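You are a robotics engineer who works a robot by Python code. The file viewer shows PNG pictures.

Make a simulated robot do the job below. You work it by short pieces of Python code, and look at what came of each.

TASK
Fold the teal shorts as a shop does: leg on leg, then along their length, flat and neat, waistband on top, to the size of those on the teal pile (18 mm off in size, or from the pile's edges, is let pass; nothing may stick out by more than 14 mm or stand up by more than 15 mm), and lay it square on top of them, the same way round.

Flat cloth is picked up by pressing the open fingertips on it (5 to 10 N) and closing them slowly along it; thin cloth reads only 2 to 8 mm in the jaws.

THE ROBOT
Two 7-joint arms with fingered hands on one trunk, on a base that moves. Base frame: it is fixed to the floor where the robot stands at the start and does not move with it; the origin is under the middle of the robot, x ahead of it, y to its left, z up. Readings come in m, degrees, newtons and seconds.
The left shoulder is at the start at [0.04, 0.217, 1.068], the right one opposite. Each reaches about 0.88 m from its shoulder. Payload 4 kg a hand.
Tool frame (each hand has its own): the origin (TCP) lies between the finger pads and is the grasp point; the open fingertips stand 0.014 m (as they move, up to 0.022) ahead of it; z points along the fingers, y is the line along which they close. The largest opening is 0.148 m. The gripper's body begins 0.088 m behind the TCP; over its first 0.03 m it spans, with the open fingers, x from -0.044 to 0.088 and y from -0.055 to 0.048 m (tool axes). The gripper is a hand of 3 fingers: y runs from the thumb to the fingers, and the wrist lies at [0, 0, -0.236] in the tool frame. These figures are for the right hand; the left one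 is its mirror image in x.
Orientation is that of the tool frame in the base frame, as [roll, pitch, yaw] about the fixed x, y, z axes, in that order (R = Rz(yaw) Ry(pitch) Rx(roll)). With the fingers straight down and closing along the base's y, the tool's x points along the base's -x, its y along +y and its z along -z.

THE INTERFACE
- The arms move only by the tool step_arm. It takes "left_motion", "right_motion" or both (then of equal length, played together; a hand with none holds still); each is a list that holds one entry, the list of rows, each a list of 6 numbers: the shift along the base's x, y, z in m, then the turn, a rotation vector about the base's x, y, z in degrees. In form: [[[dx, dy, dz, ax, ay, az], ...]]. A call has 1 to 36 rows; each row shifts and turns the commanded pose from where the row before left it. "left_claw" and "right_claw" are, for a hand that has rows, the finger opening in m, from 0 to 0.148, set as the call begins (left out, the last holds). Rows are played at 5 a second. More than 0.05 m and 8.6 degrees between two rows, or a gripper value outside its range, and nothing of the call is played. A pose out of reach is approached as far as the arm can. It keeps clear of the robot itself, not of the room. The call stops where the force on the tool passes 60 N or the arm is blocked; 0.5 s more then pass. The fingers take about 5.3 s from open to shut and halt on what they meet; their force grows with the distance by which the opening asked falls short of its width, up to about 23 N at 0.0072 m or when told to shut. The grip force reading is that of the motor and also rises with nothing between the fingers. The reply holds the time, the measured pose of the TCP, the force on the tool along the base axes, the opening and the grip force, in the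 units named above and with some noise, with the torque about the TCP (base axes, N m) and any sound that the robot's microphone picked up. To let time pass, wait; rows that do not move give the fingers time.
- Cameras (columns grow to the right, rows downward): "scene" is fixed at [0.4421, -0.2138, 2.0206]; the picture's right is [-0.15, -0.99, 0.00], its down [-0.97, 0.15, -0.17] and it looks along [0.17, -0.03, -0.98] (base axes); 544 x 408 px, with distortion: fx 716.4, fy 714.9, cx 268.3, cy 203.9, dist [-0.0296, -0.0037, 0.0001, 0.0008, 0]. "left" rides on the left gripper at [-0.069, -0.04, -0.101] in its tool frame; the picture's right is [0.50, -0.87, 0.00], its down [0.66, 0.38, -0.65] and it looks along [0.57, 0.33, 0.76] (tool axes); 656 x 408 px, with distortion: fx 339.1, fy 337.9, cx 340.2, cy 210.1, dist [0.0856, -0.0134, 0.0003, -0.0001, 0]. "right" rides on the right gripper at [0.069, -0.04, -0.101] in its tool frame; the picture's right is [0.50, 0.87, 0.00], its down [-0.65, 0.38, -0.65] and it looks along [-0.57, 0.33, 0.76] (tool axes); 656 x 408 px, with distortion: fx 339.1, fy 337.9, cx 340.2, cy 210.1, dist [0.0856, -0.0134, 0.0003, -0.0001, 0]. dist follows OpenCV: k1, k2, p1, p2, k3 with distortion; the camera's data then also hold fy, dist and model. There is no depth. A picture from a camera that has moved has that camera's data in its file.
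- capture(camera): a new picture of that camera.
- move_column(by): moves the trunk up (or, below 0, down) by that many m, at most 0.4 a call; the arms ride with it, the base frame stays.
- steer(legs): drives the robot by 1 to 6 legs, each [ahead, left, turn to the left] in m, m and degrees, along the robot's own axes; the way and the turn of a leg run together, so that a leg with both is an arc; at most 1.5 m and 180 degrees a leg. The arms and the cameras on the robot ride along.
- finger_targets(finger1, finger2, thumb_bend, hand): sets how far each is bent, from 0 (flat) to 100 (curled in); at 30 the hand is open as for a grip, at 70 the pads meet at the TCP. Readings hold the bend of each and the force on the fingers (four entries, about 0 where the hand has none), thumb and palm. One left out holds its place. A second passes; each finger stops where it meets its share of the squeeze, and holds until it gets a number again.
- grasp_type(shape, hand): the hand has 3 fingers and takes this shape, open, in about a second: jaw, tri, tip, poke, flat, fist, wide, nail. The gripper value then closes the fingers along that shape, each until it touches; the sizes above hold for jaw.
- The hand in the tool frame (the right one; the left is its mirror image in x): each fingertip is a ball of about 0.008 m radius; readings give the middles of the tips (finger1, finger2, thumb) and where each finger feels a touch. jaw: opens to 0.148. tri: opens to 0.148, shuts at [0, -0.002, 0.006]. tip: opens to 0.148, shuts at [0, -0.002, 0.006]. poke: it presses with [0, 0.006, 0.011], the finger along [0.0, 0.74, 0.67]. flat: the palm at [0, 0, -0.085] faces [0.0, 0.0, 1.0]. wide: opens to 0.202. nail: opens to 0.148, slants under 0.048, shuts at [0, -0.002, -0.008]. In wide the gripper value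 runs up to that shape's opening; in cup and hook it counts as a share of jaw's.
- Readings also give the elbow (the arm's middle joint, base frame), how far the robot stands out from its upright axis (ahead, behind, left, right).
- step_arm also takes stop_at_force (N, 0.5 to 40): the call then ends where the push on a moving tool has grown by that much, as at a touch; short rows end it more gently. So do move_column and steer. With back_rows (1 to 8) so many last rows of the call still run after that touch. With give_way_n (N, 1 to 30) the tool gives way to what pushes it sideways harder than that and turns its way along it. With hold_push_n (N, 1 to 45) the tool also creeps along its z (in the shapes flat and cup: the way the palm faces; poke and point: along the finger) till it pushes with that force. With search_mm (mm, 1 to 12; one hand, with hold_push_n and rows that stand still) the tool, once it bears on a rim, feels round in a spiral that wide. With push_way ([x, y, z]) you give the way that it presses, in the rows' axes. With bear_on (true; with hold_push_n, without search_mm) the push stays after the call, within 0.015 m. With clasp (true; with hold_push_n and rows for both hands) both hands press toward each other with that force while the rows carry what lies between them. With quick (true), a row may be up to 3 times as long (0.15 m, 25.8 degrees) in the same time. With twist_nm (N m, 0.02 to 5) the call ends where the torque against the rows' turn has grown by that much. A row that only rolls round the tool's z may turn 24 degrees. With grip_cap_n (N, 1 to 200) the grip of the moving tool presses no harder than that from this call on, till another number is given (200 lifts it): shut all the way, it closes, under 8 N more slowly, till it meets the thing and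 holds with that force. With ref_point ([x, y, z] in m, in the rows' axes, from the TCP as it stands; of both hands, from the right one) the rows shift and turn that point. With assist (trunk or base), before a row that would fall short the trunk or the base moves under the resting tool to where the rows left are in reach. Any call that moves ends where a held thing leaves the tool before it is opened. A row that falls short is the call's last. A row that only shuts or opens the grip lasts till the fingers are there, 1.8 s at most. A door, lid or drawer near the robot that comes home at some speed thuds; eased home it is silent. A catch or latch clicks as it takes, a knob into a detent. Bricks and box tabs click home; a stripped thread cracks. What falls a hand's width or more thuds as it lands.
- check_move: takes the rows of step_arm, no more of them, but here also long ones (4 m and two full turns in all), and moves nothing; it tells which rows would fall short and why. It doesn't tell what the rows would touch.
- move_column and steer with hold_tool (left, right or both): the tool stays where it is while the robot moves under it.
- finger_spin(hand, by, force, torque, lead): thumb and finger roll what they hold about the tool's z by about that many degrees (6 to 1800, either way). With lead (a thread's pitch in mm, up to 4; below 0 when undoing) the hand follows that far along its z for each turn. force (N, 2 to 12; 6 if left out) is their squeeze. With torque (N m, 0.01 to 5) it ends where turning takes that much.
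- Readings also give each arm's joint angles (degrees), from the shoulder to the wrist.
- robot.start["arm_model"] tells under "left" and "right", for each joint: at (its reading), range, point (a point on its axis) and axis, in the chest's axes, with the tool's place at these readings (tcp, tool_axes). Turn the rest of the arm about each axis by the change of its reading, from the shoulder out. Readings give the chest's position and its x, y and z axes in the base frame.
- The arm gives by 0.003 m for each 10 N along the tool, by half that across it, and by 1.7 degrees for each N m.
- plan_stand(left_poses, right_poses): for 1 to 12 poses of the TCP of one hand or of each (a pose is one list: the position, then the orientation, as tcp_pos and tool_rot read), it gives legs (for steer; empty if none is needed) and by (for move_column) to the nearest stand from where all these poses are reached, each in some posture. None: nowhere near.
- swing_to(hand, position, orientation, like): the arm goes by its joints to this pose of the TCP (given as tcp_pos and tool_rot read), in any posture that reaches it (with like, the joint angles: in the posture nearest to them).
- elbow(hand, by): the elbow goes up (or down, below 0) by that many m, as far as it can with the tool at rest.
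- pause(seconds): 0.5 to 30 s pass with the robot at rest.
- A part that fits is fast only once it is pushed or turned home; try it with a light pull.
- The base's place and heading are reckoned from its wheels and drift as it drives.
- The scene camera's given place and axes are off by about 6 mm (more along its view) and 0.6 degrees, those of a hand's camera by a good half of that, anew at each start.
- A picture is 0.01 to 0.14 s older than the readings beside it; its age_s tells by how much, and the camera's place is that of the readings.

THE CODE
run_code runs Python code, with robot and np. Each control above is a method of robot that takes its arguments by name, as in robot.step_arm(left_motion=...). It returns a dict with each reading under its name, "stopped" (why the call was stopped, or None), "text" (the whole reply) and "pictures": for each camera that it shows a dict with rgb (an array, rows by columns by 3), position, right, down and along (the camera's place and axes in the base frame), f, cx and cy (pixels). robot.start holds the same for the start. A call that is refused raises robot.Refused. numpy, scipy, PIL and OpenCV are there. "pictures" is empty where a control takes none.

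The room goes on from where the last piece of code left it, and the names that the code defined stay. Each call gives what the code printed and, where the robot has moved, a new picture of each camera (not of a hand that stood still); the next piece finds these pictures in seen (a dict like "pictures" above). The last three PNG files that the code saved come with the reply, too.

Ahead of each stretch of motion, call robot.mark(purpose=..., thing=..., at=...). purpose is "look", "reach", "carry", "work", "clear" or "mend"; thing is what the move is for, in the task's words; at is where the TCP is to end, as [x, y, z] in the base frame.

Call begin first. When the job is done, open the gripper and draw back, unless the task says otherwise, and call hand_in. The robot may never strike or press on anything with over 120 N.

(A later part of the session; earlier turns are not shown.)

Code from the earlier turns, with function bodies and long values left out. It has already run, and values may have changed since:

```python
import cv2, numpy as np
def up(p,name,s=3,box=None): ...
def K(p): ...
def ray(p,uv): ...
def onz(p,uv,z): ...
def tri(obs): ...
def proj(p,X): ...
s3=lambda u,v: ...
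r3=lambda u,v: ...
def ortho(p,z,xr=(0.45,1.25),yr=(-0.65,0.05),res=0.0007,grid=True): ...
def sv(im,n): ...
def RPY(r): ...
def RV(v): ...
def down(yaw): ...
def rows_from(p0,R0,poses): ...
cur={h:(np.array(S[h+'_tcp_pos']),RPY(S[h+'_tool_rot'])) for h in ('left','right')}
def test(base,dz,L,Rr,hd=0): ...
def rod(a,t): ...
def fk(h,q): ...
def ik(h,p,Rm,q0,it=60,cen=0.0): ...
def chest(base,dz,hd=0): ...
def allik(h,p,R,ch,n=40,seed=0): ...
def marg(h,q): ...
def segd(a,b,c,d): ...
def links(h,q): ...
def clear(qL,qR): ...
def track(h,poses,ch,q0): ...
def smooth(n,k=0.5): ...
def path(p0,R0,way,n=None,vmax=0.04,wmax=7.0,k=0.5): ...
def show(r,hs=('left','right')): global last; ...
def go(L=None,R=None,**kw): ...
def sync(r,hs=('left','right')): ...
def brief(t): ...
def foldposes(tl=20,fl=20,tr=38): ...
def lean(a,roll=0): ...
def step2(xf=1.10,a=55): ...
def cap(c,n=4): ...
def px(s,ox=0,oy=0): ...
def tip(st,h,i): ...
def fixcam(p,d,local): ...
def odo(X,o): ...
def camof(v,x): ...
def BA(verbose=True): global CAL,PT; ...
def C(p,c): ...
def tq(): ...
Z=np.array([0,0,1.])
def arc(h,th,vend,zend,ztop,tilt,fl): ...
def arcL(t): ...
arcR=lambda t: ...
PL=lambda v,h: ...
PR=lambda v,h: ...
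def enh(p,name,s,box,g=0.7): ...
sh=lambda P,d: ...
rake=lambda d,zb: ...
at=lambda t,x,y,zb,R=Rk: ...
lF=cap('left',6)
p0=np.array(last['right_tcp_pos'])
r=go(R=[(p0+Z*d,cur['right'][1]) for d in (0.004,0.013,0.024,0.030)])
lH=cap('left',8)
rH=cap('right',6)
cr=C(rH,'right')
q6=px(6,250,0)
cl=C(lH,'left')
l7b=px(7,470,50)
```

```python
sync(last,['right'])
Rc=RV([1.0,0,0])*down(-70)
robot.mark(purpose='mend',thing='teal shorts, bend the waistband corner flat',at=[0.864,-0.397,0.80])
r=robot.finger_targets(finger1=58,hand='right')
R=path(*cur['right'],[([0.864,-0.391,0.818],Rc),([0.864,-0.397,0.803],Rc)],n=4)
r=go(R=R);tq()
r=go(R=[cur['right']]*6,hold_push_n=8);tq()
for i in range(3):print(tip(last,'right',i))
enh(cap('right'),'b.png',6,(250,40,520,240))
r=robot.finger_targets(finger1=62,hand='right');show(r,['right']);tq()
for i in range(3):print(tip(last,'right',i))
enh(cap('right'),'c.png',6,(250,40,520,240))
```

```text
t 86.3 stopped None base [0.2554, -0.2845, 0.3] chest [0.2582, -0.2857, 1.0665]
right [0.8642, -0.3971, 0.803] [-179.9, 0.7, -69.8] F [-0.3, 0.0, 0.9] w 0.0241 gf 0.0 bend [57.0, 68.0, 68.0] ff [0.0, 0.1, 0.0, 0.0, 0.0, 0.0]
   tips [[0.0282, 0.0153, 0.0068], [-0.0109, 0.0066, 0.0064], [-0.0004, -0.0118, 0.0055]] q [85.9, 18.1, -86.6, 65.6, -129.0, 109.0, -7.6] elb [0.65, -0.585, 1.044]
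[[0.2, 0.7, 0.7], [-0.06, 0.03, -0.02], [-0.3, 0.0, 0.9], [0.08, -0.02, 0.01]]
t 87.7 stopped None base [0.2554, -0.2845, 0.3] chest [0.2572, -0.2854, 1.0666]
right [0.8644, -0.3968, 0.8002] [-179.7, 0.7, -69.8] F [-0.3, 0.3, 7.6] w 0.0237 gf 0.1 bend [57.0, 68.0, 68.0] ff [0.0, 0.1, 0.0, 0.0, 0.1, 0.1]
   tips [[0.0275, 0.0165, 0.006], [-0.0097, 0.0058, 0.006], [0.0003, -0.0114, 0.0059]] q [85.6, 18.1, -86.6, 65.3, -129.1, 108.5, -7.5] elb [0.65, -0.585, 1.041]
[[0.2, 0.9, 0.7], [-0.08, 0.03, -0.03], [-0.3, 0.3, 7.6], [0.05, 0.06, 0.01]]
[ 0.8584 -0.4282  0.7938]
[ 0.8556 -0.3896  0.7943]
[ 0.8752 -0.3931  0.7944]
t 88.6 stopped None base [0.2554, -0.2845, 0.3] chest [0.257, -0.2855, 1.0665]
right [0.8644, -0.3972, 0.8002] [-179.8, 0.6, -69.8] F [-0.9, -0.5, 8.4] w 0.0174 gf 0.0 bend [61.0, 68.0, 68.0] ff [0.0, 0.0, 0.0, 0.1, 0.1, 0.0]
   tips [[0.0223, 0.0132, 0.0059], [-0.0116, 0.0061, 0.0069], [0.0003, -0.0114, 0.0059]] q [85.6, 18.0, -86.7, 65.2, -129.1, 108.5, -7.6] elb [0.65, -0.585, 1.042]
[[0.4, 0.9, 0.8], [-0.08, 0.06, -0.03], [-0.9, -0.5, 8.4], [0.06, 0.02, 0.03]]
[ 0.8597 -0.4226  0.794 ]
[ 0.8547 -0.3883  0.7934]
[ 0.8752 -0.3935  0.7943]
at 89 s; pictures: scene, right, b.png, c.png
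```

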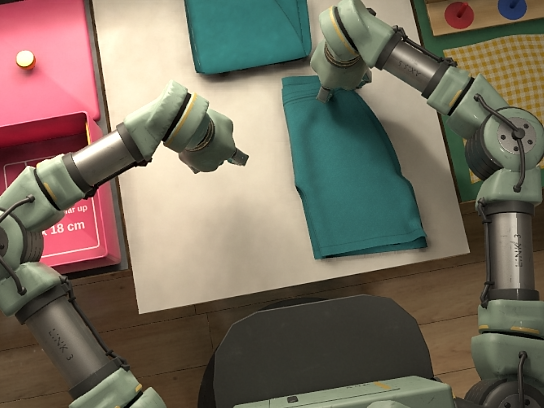

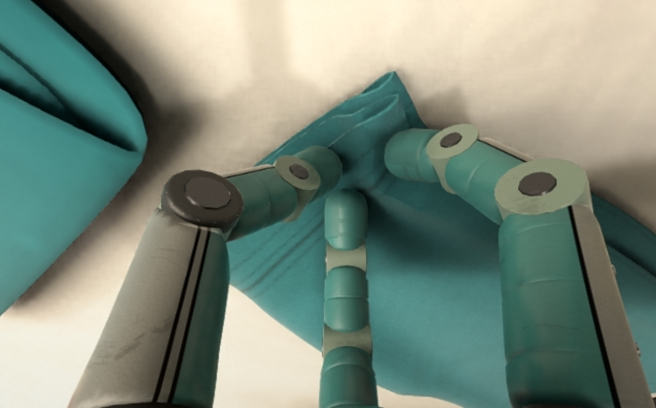

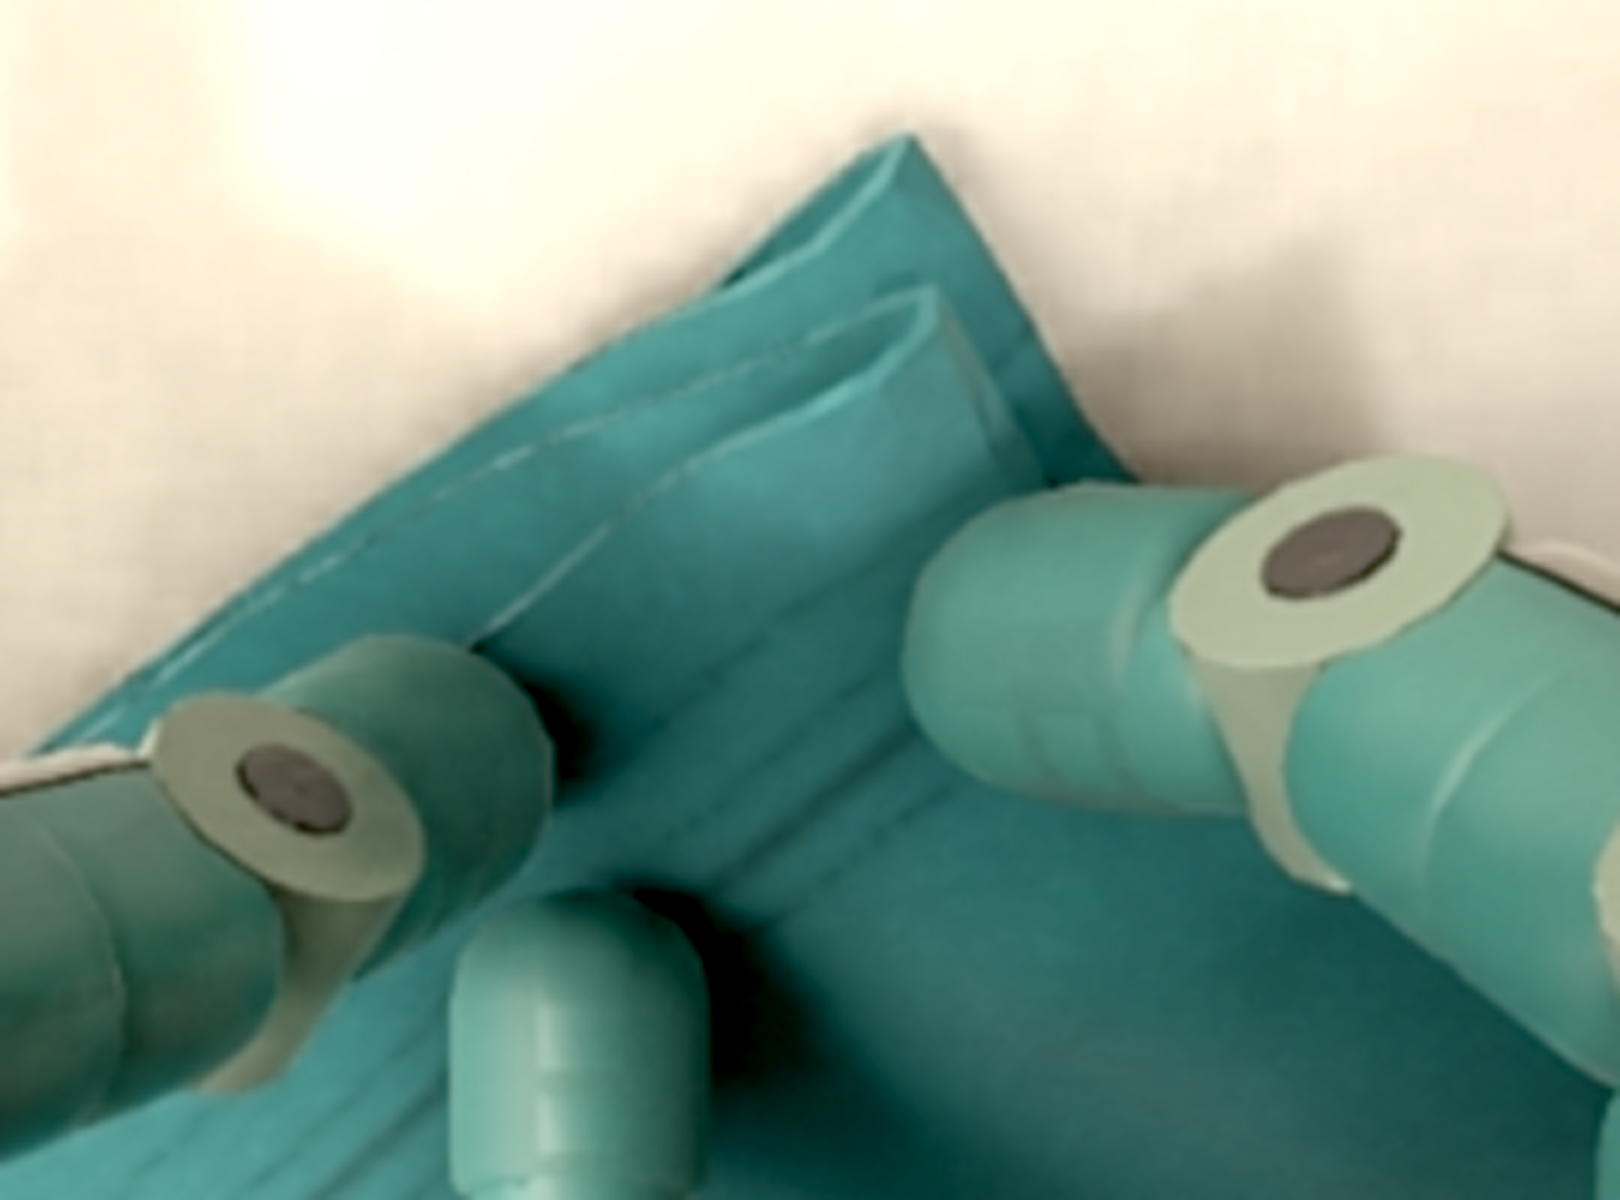

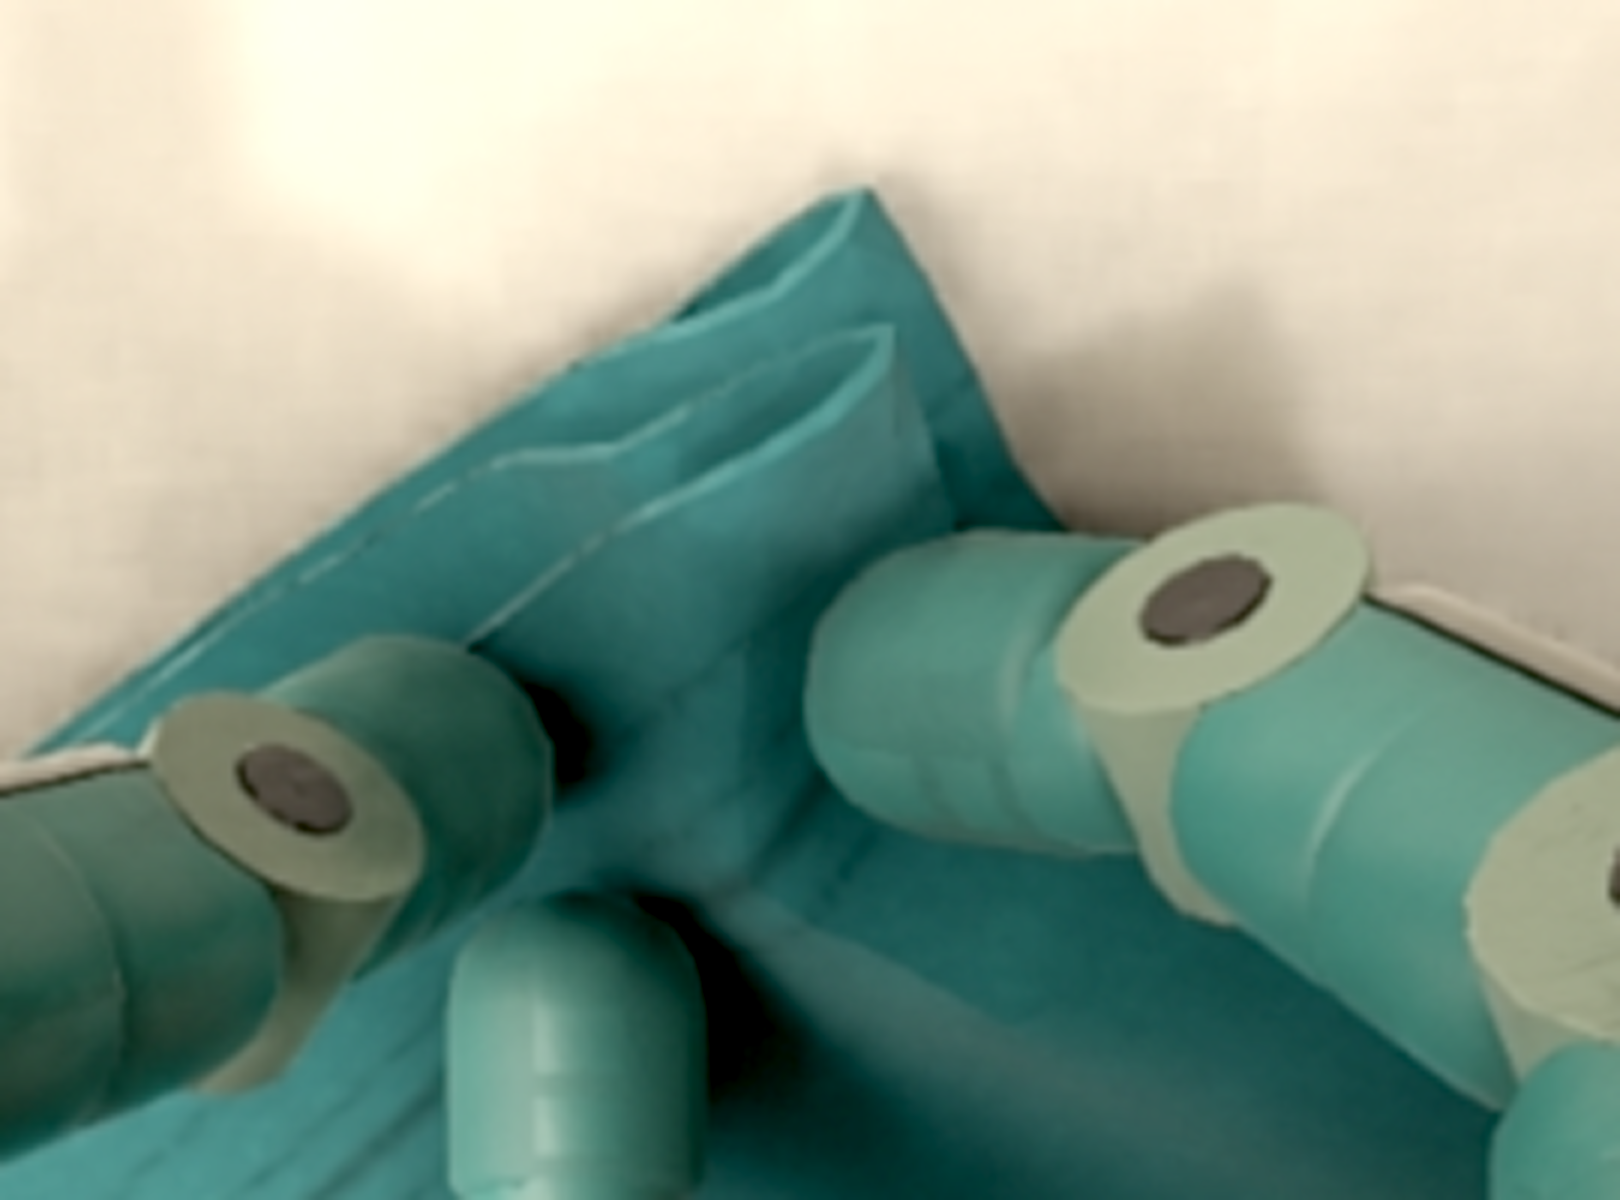

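```python
r=robot.finger_targets(finger1=64,hand='right');show(r,['right']);tq()
enh(cap('right'),'b.png',6,(250,40,520,240))
r=robot.pause(seconds=4);show(r,['right']);tq()
enh(cap('right'),'c.png',6,(250,40,520,240))
```

```text
t 89.5 stopped None base [0.2554, -0.2845, 0.3] chest [0.257, -0.2857, 1.0666]
right [0.8642, -0.3975, 0.8004] [-179.8, 0.5, -69.9] F [-0.1, -1.8, 8.8] w 0.0155 gf 0.0 bend [62.0, 68.0, 68.0] ff [0.0, 0.0, 0.0, 0.1, 0.1, 0.1]
   tips [[0.0197, 0.0126, 0.007], [-0.0116, 0.0061, 0.0069], [-0.0001, -0.0123, 0.0061]] q [85.6, 18.0, -86.7, 65.3, -129.2, 108.6, -7.4] elb [0.65, -0.585, 1.042]
[[0.2, 1.1, 0.9], [-0.11, 0.03, -0.02], [-0.1, -1.8, 8.8], [-0.03, 0.08, 0.02]]
t 93.5 stopped None base [0.2554, -0.2845, 0.3] chest [0.257, -0.2857, 1.0665]
right [0.8642, -0.3974, 0.8004] [-179.8, 0.5, -69.9] F [-0.3, -1.9, 9.1] w 0.0152 gf 0.1 bend [62.0, 68.0, 68.0] ff [0.1, 0.2, 0.1, 0.1, 0.0, 0.0]
   tips [[0.0197, 0.0126, 0.007], [-0.0116, 0.0061, 0.0069], [-0.0001, -0.0123, 0.0061]] q [85.6, 18.0, -86.7, 65.3, -129.2, 108.6, -7.4] elb [0.65, -0.585, 1.042]
[[0.1, 0.8, 1.0], [-0.07, 0.01, -0.03], [-0.3, -1.9, 9.1], [-0.01, 0.05, 0.02]]
at 94 s; pictures: scene, b.png, c.png
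```

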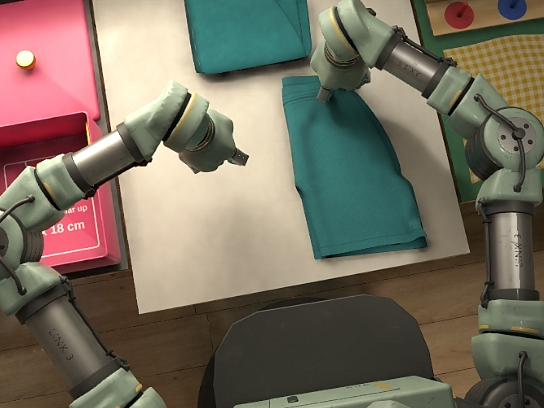

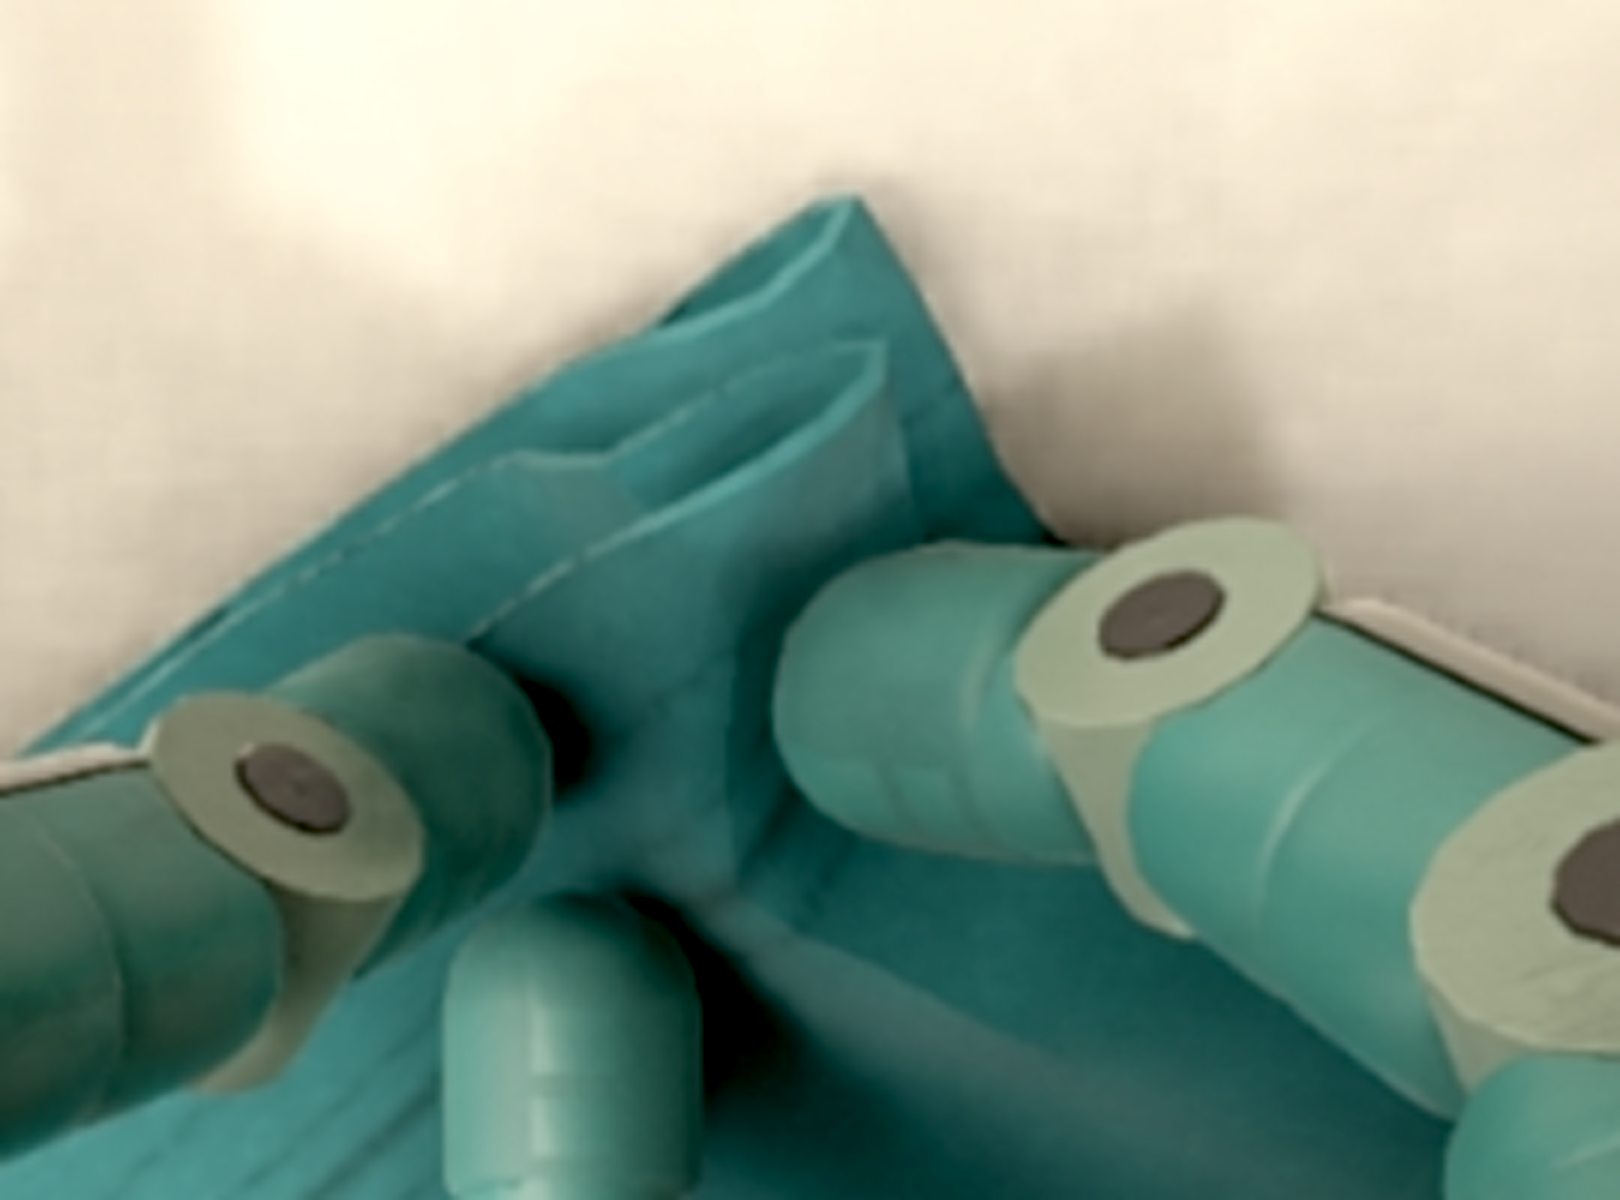

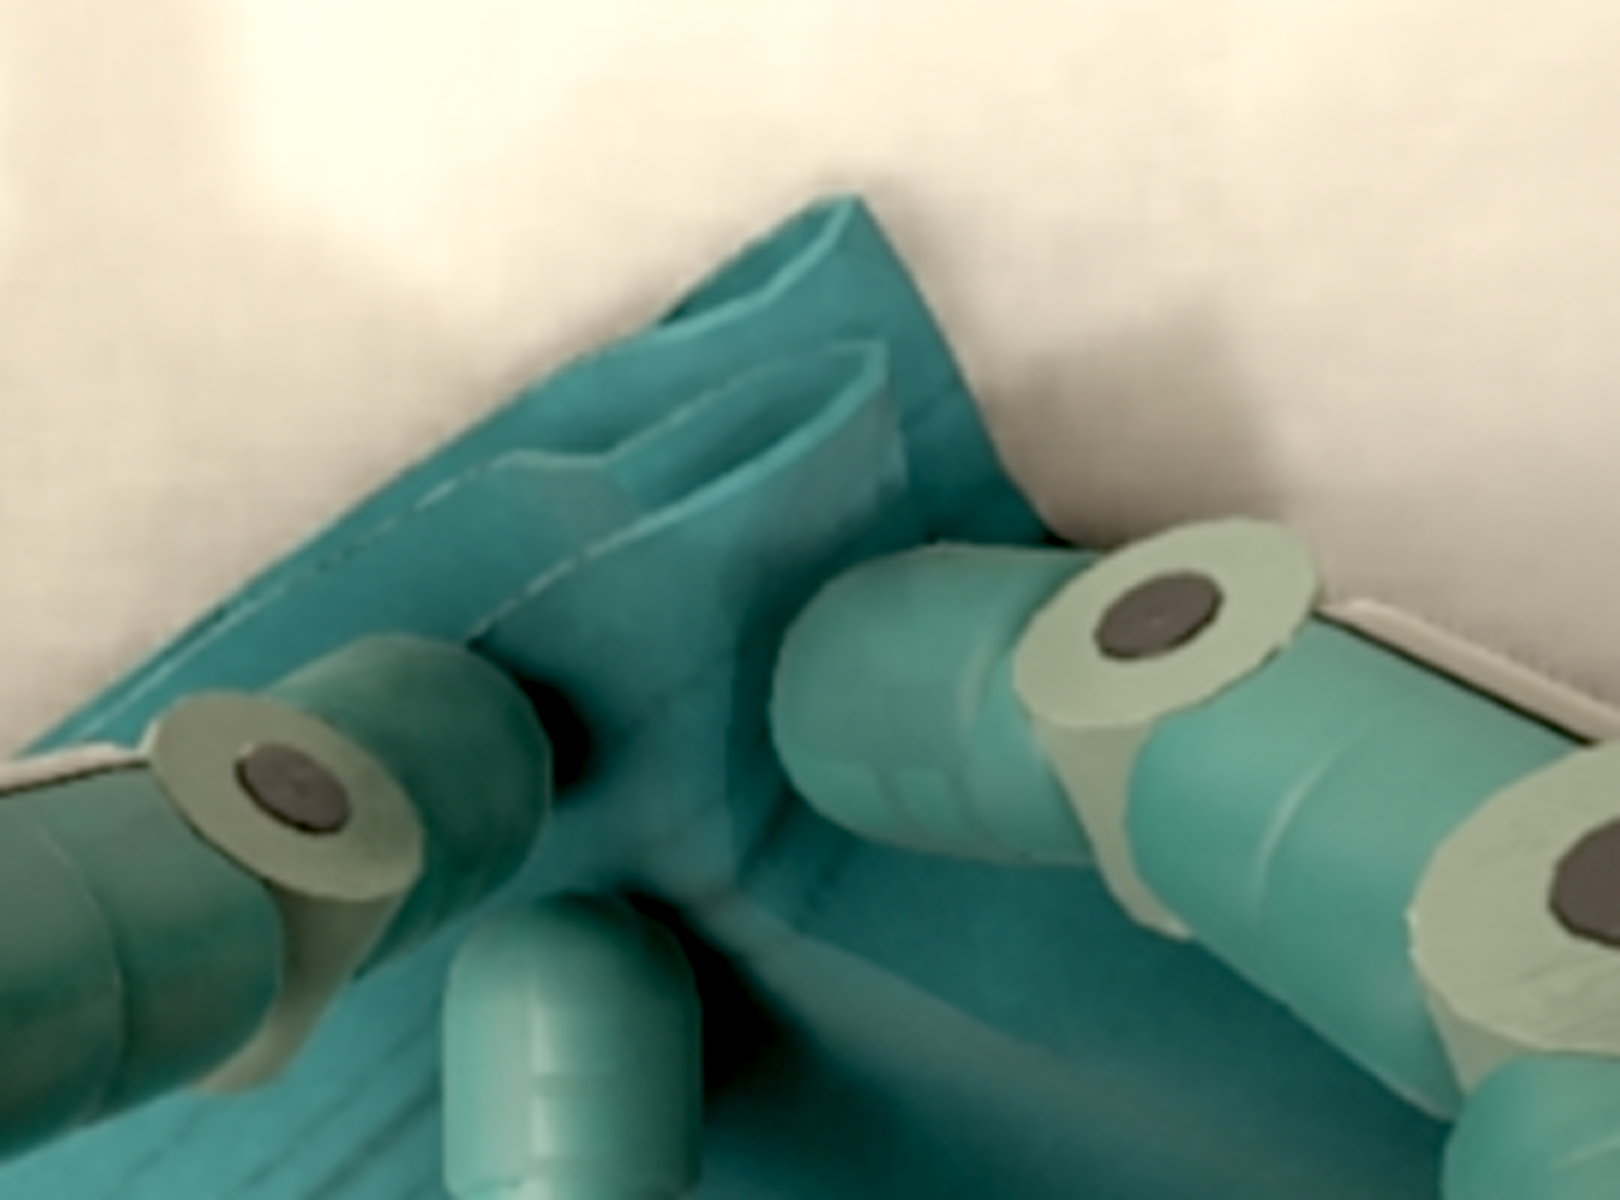

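```python
r=robot.pause(seconds=3)
r=robot.finger_targets(finger1=57,hand='right');show(r,['right'])
p0=np.array(last['right_tcp_pos']);cur['right']=(p0-Z*0.002,RPY(last['right_tool_rot']))
r=go(R=[(p0+Z*d+np.array([-0.3,0.2,0])*d,cur['right'][1]) for d in (0.004,0.015,0.030,0.042)]);tq()
lH=cap('left',8);rH=cap('right',6)
enh(rH,'c.png',6,(250,0,520,200));enh(lH,'a.png',7,(470,50,656,250))
```

```text
t 97.4 stopped None base [0.2554, -0.2845, 0.3] chest [0.2573, -0.2855, 1.0665]
right [0.8643, -0.3962, 0.7999] [-179.7, 0.6, -69.8] F [0.7, -0.1, 7.7] w 0.0226 gf 0.2 bend [58.0, 68.0, 68.0] ff [0.0, 0.0, 0.1, 0.1, 0.1, 0.0]
   tips [[0.027, 0.0149, 0.005], [-0.01, 0.0067, 0.0054], [-0.0002, -0.0102, 0.0058]] q [85.5, 18.0, -86.6, 65.4, -129.2, 108.4, -7.3] elb [0.65, -0.585, 1.041]
t 98.7 stopped stopped in row 4 (right hand): the held thing left the tool; the commanded pose is now the measured one base [0.2554, -0.2845, 0.3] chest [0.258, -0.2857, 1.0665]
right [0.8516, -0.3889, 0.8399] [-179.8, 0.7, -69.8] F [0.3, 0.2, -0.5] w 0.0255 gf 0.1 bend [56.0, 68.0, 68.0] ff [0.0, 0.0, 0.0, 0.0, 0.0, 0.0]
   tips [[0.0292, 0.0178, 0.0058], [-0.0097, 0.0065, 0.0059], [0.0001, -0.0119, 0.0058]] q [89.6, 18.9, -86.8, 70.0, -127.9, 112.4, -5.6] elb [0.65, -0.59, 1.067]
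[[-0.5, 0.7, 1.0], [-0.03, -0.09, 0.0], [0.3, 0.2, -0.5], [0.0, 0.05, -0.01]]
at 99 s; pictures: scene, right, c.png, a.png
```

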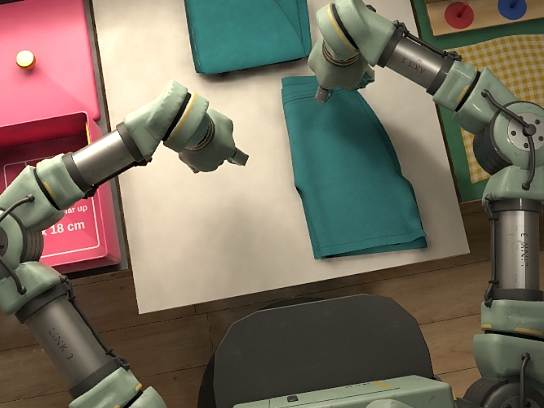

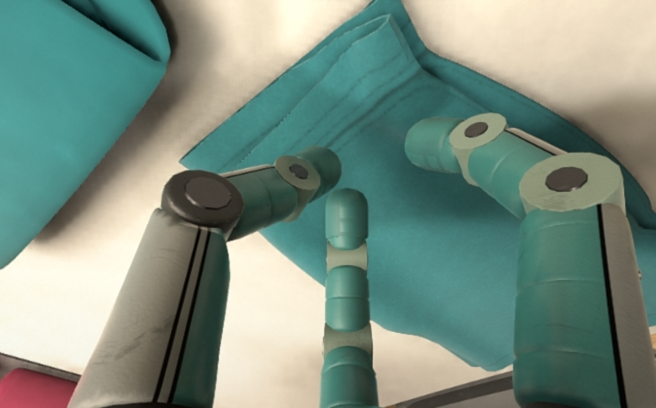

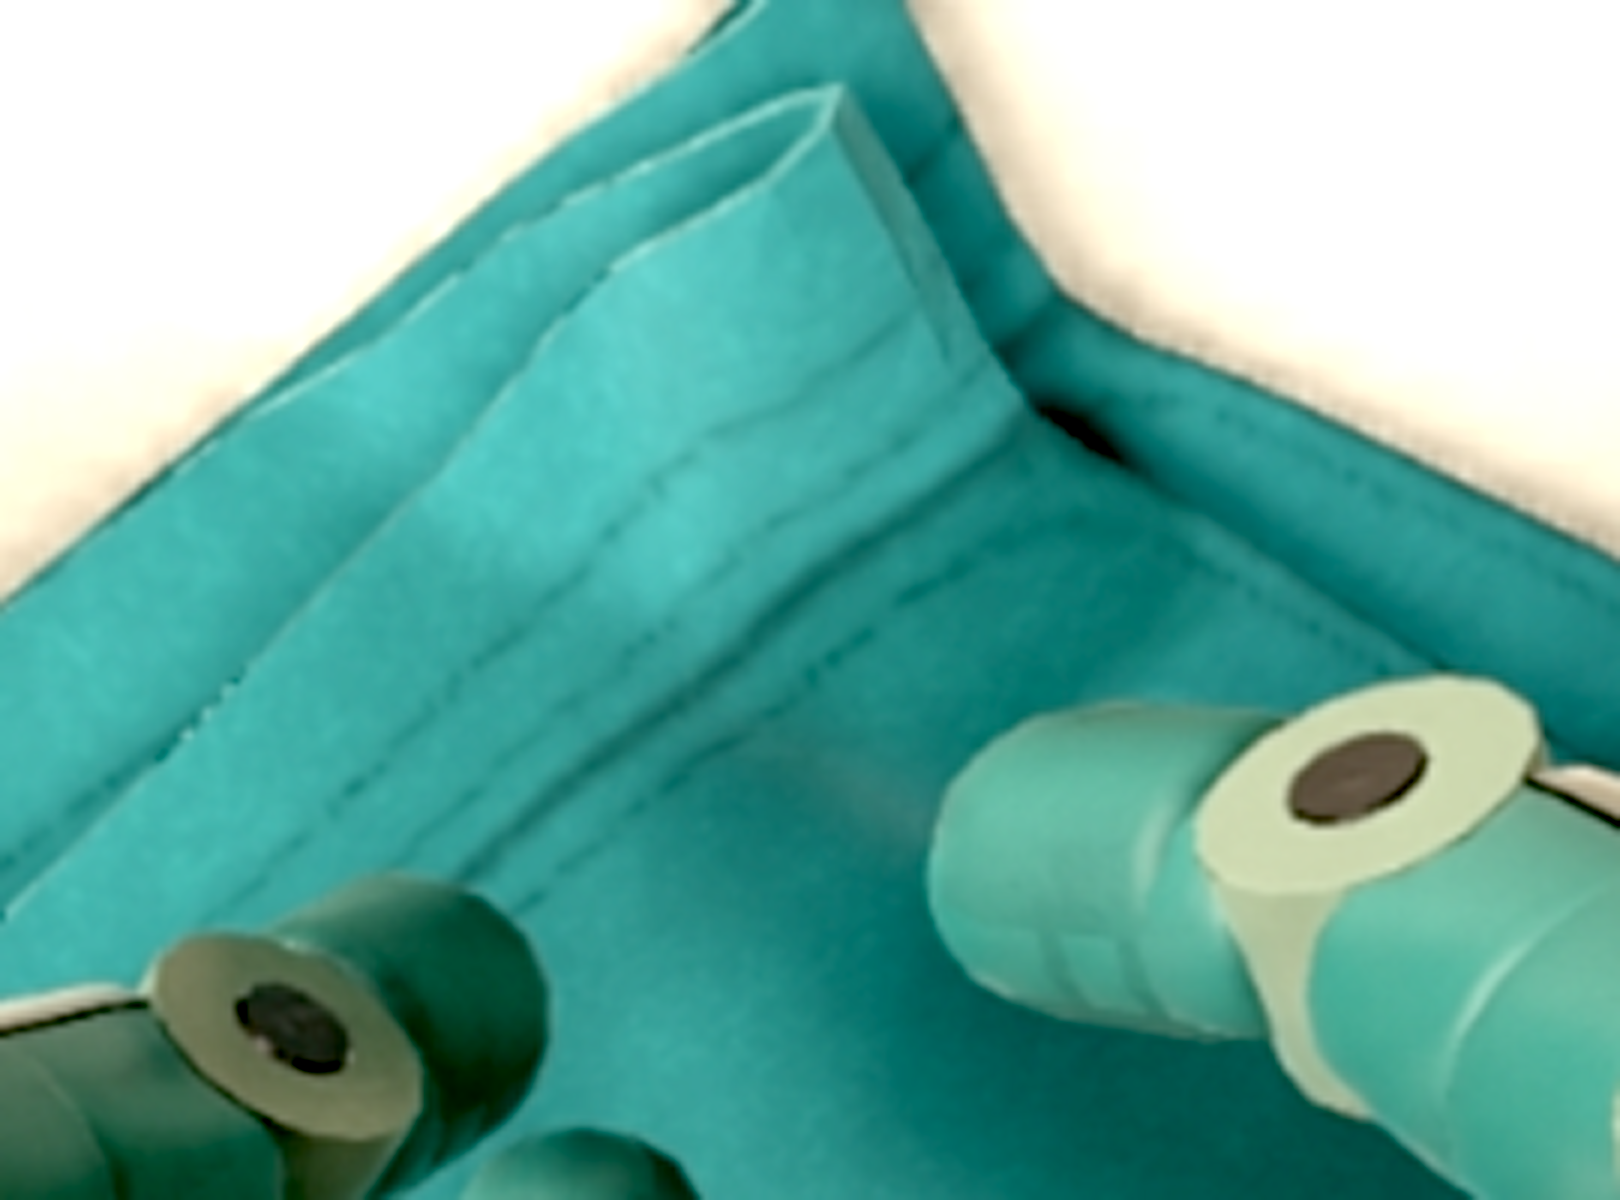

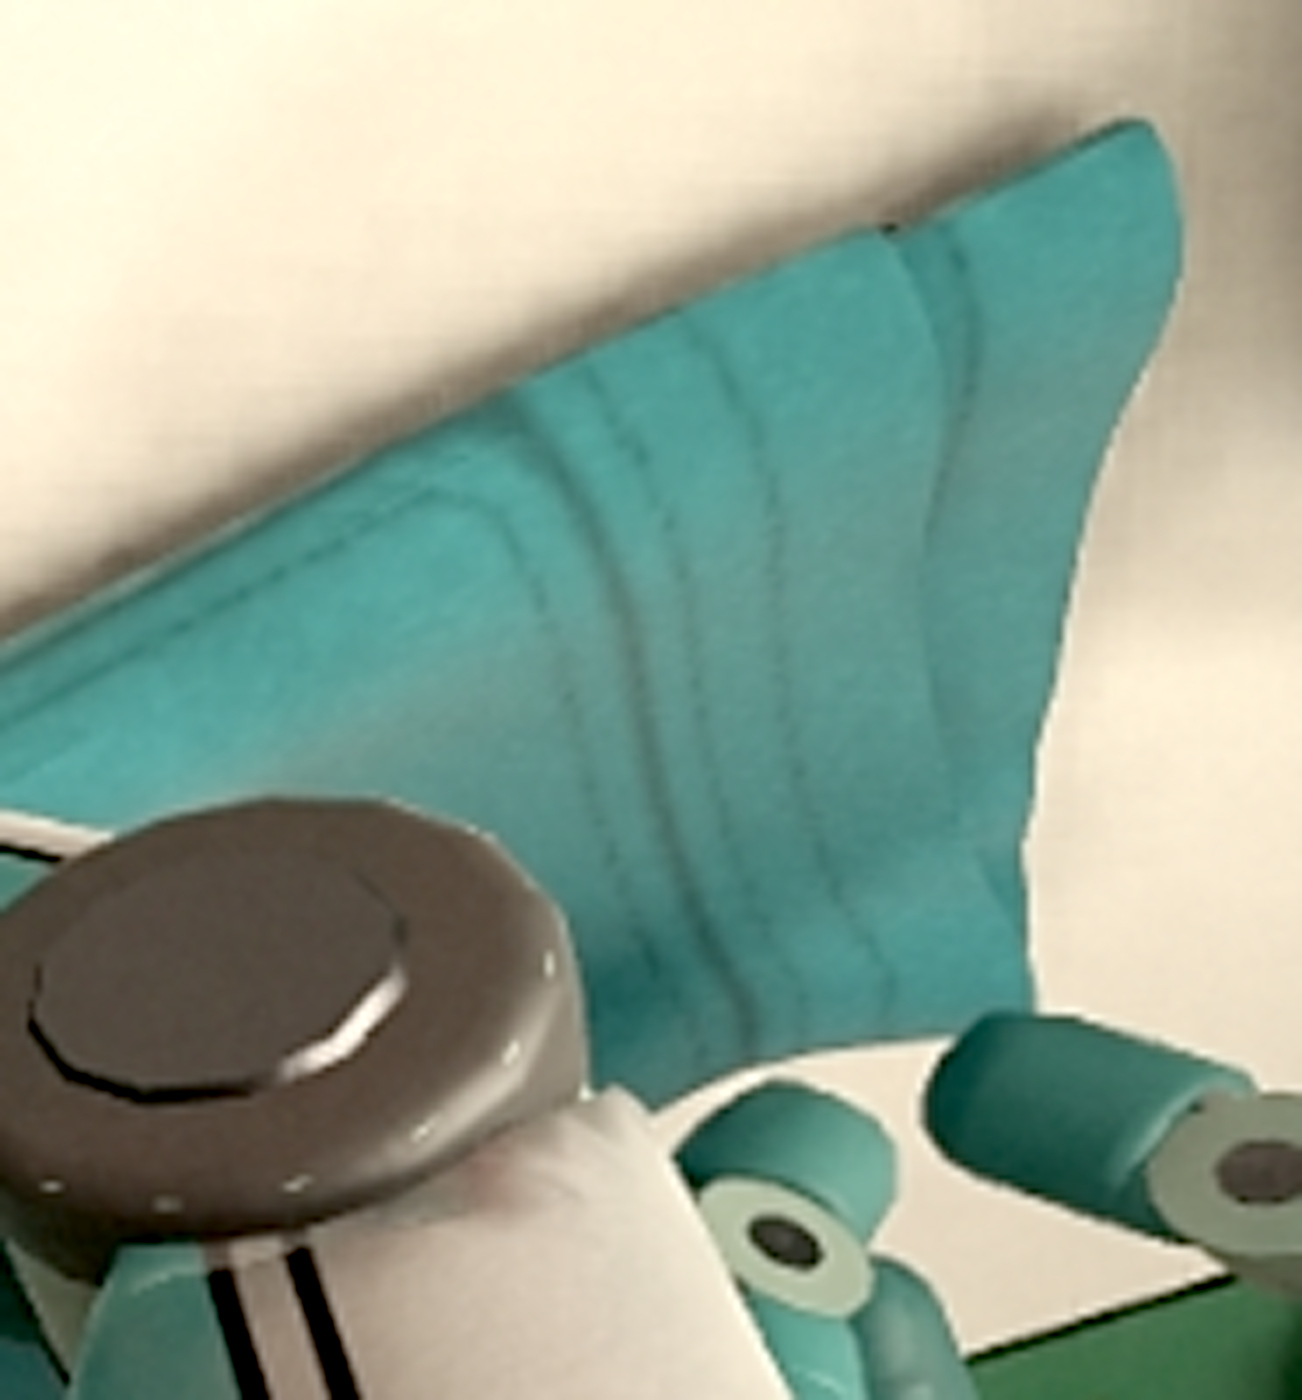

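```python
cr=C(rH,'right');cl=C(lH,'left');scH=cap('scene',8);cs=C(scH,'scene')
print('seam end',tri([(cr,q6(1010,435)),(cl,l7b(750,1058))]))
print('stitch end',tri([(cr,q6(905,325)),(cl,l7b(886,1036))]))
print('corner',tri([(cr,q6(825,125)),(cl,l7b(1037,1030))]))
enh(rH,'a.png',3,(130,0,656,408));enh(lH,'c.png',3,(200,50,656,380))
sv(ortho(cs,0.787,xr=(0.5,0.95),yr=(-0.6,-0.2),res=0.0004),'b.png')
```

```text
seam end (array([ 0.8547, -0.4313,  0.7924]), [0.0003, 0.0003])
stitch end (array([ 0.8672, -0.4299,  0.7967]), [0.0003, 0.0003])
corner (array([ 0.8807, -0.4328,  0.801 ]), [0.0008, 0.0008])
at 99 s; pictures: a.png, c.png, b.png
```

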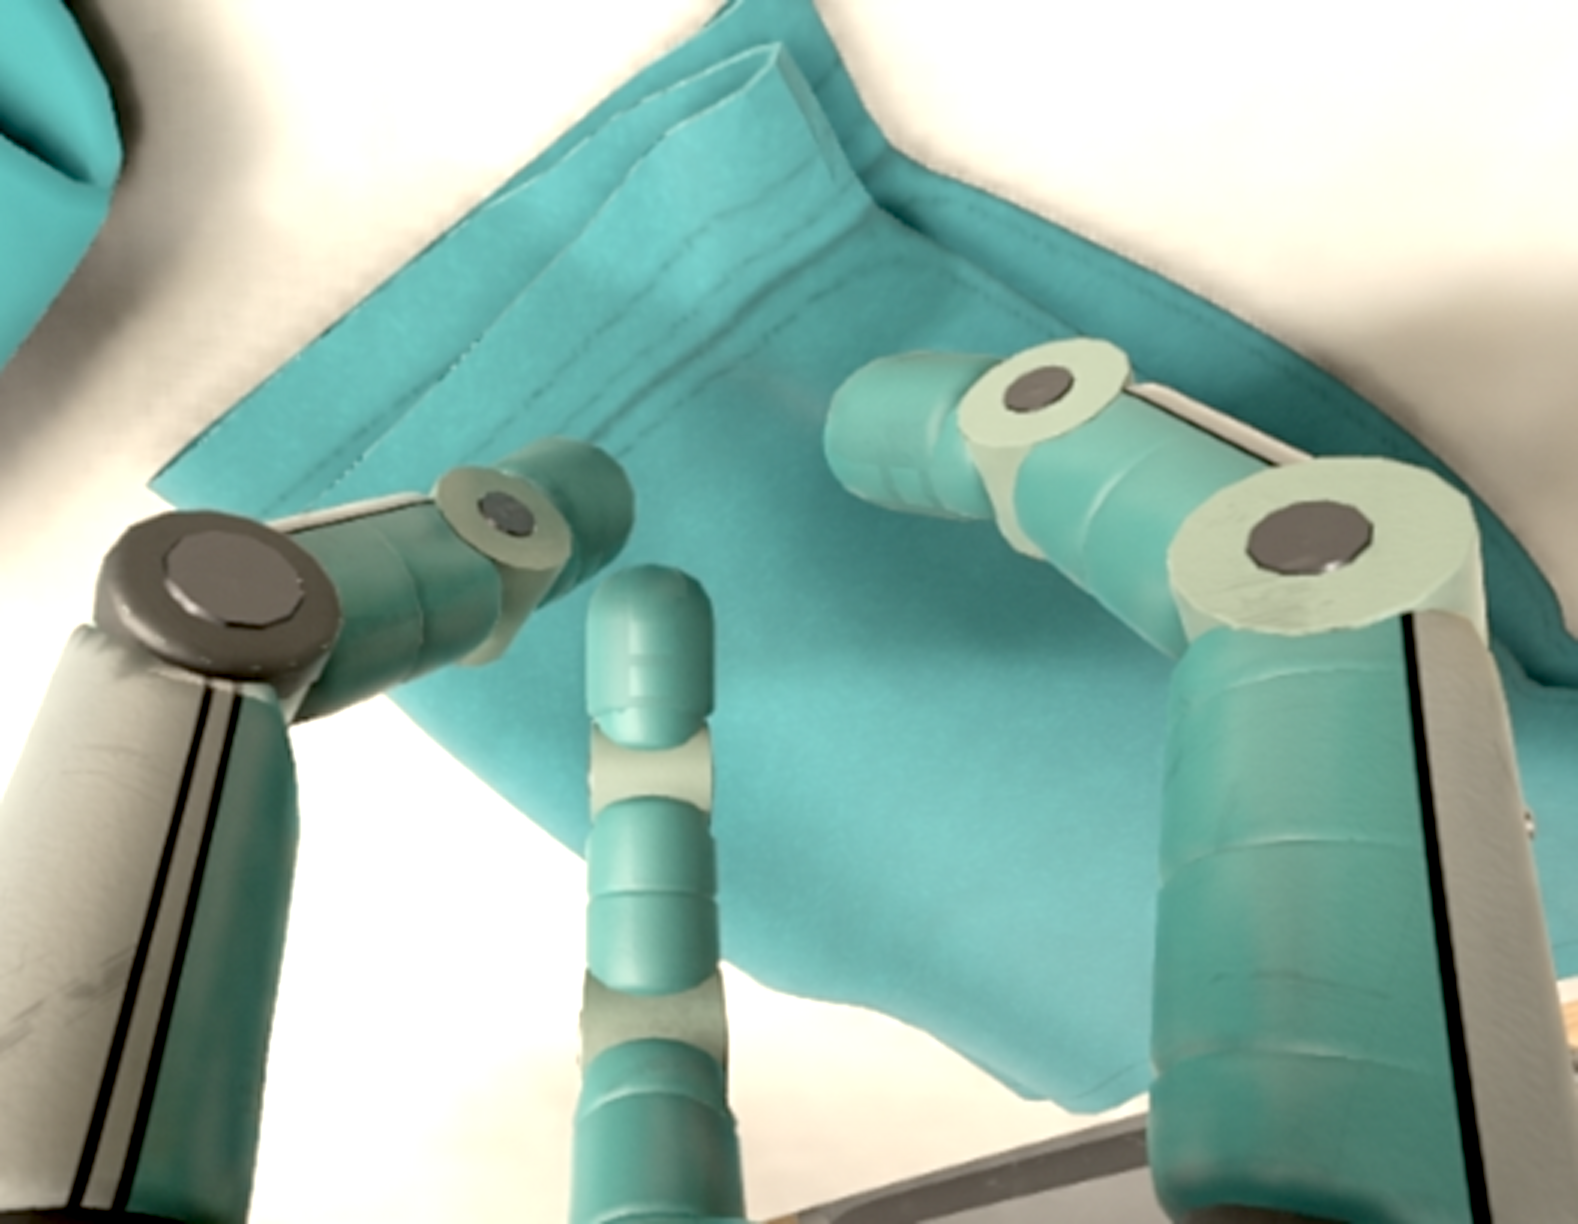

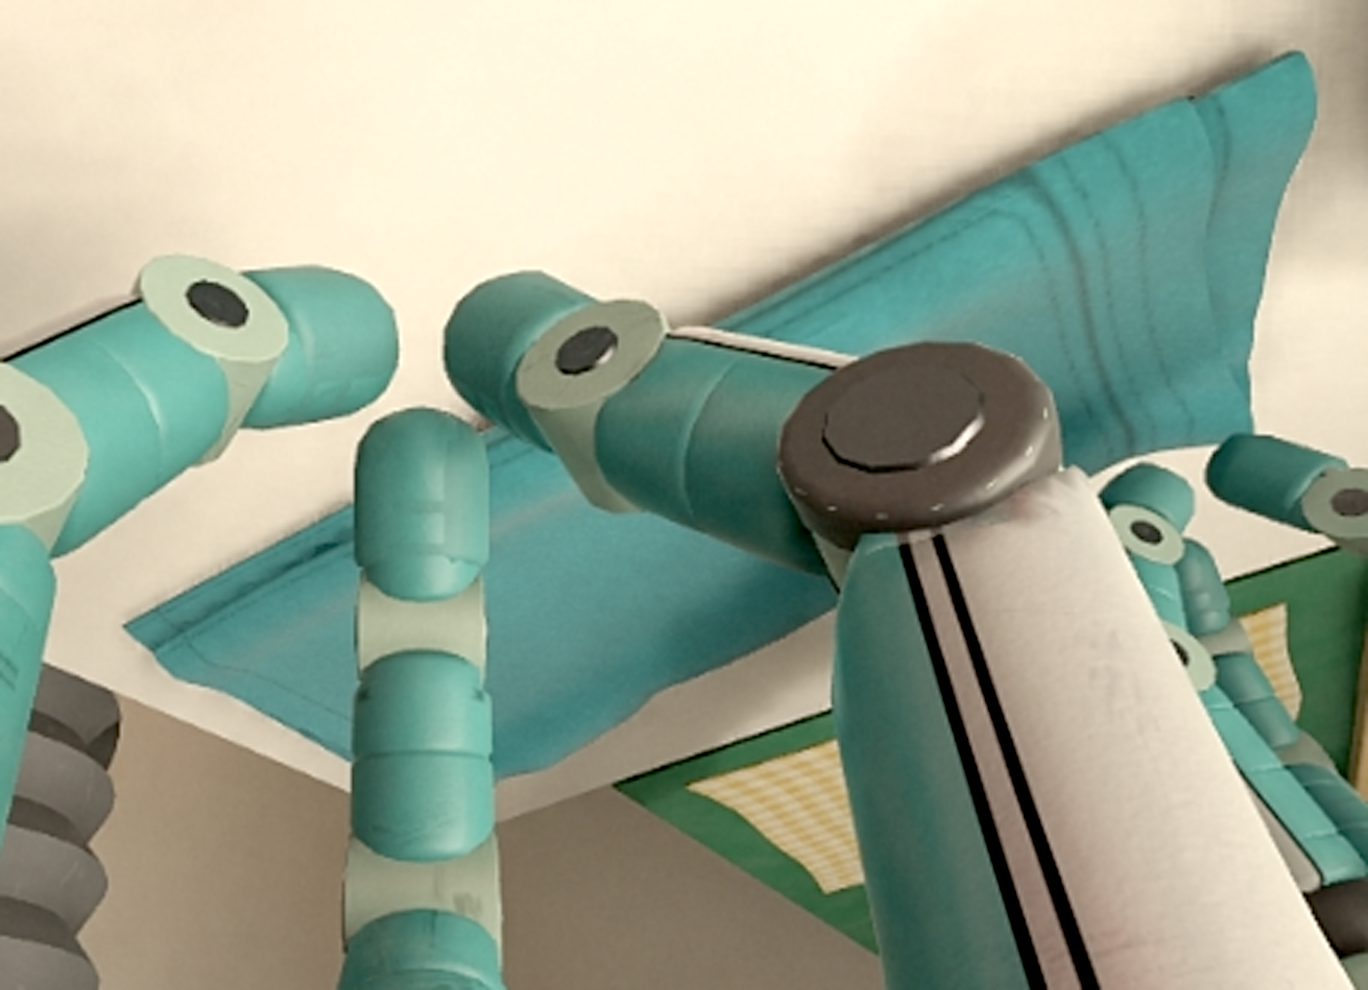

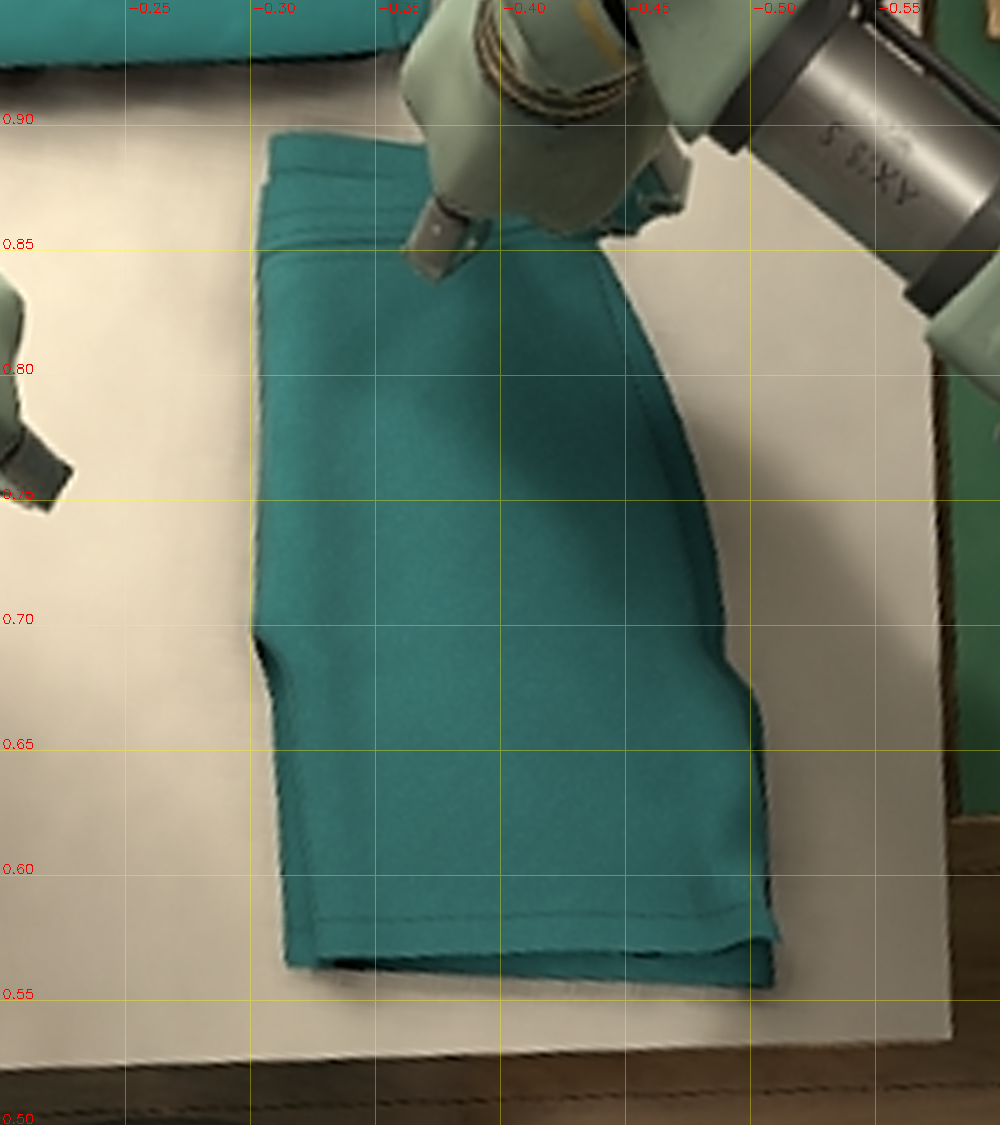

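```python
def mark_rays(p,pts,z0,box,s,name,zs=(0.785,0.79,0.795,0.80,0.805,0.81),src=None):
    enh(p[0],name,s,box);im=cv2.imread(name)[...,::-1].copy();cc=C(*p)
    cols=[(255,0,0),(255,128,0),(255,255,0),(255,255,255),(0,0,255),(255,0,255),(0,0,0),(0,255,0)]
    for xy in pts:
        uv=proj(src,np.array([xy[0],xy[1],z0]))[0]
        for z,col in zip(zs,cols):
            q=proj(cc,onz(src,uv,z))[0];cv2.circle(im,(int((q[0]-box[0]+.5)*s),int((q[1]-box[1]+.5)*s)),3,col,-1)
    sv(im,name)
pts=[(0.80,-0.453),(0.77,-0.464),(0.74,-0.472),(0.71,-0.479),(0.665,-0.499),(0.63,-0.503),(0.6,-0.506),(0.574,-0.512),(0.564,-0.33),(0.567,-0.35),(0.696,-0.301),(0.897,-0.309),(0.876,-0.304)]
mark_rays((lH,'left'),pts,0.787,(220,50,656,350),3.6,'a.png',src=cs)
mark_rays((rH,'right'),pts,0.787,(130,0,656,408),3,'b.png',src=cs)
mark_rays((lF,'left'),pts[4:],0.787,(220,130,500,380),5,'c.png',src=cs)
```

```text
at 99 s; pictures: a.png, b.png, c.png
```

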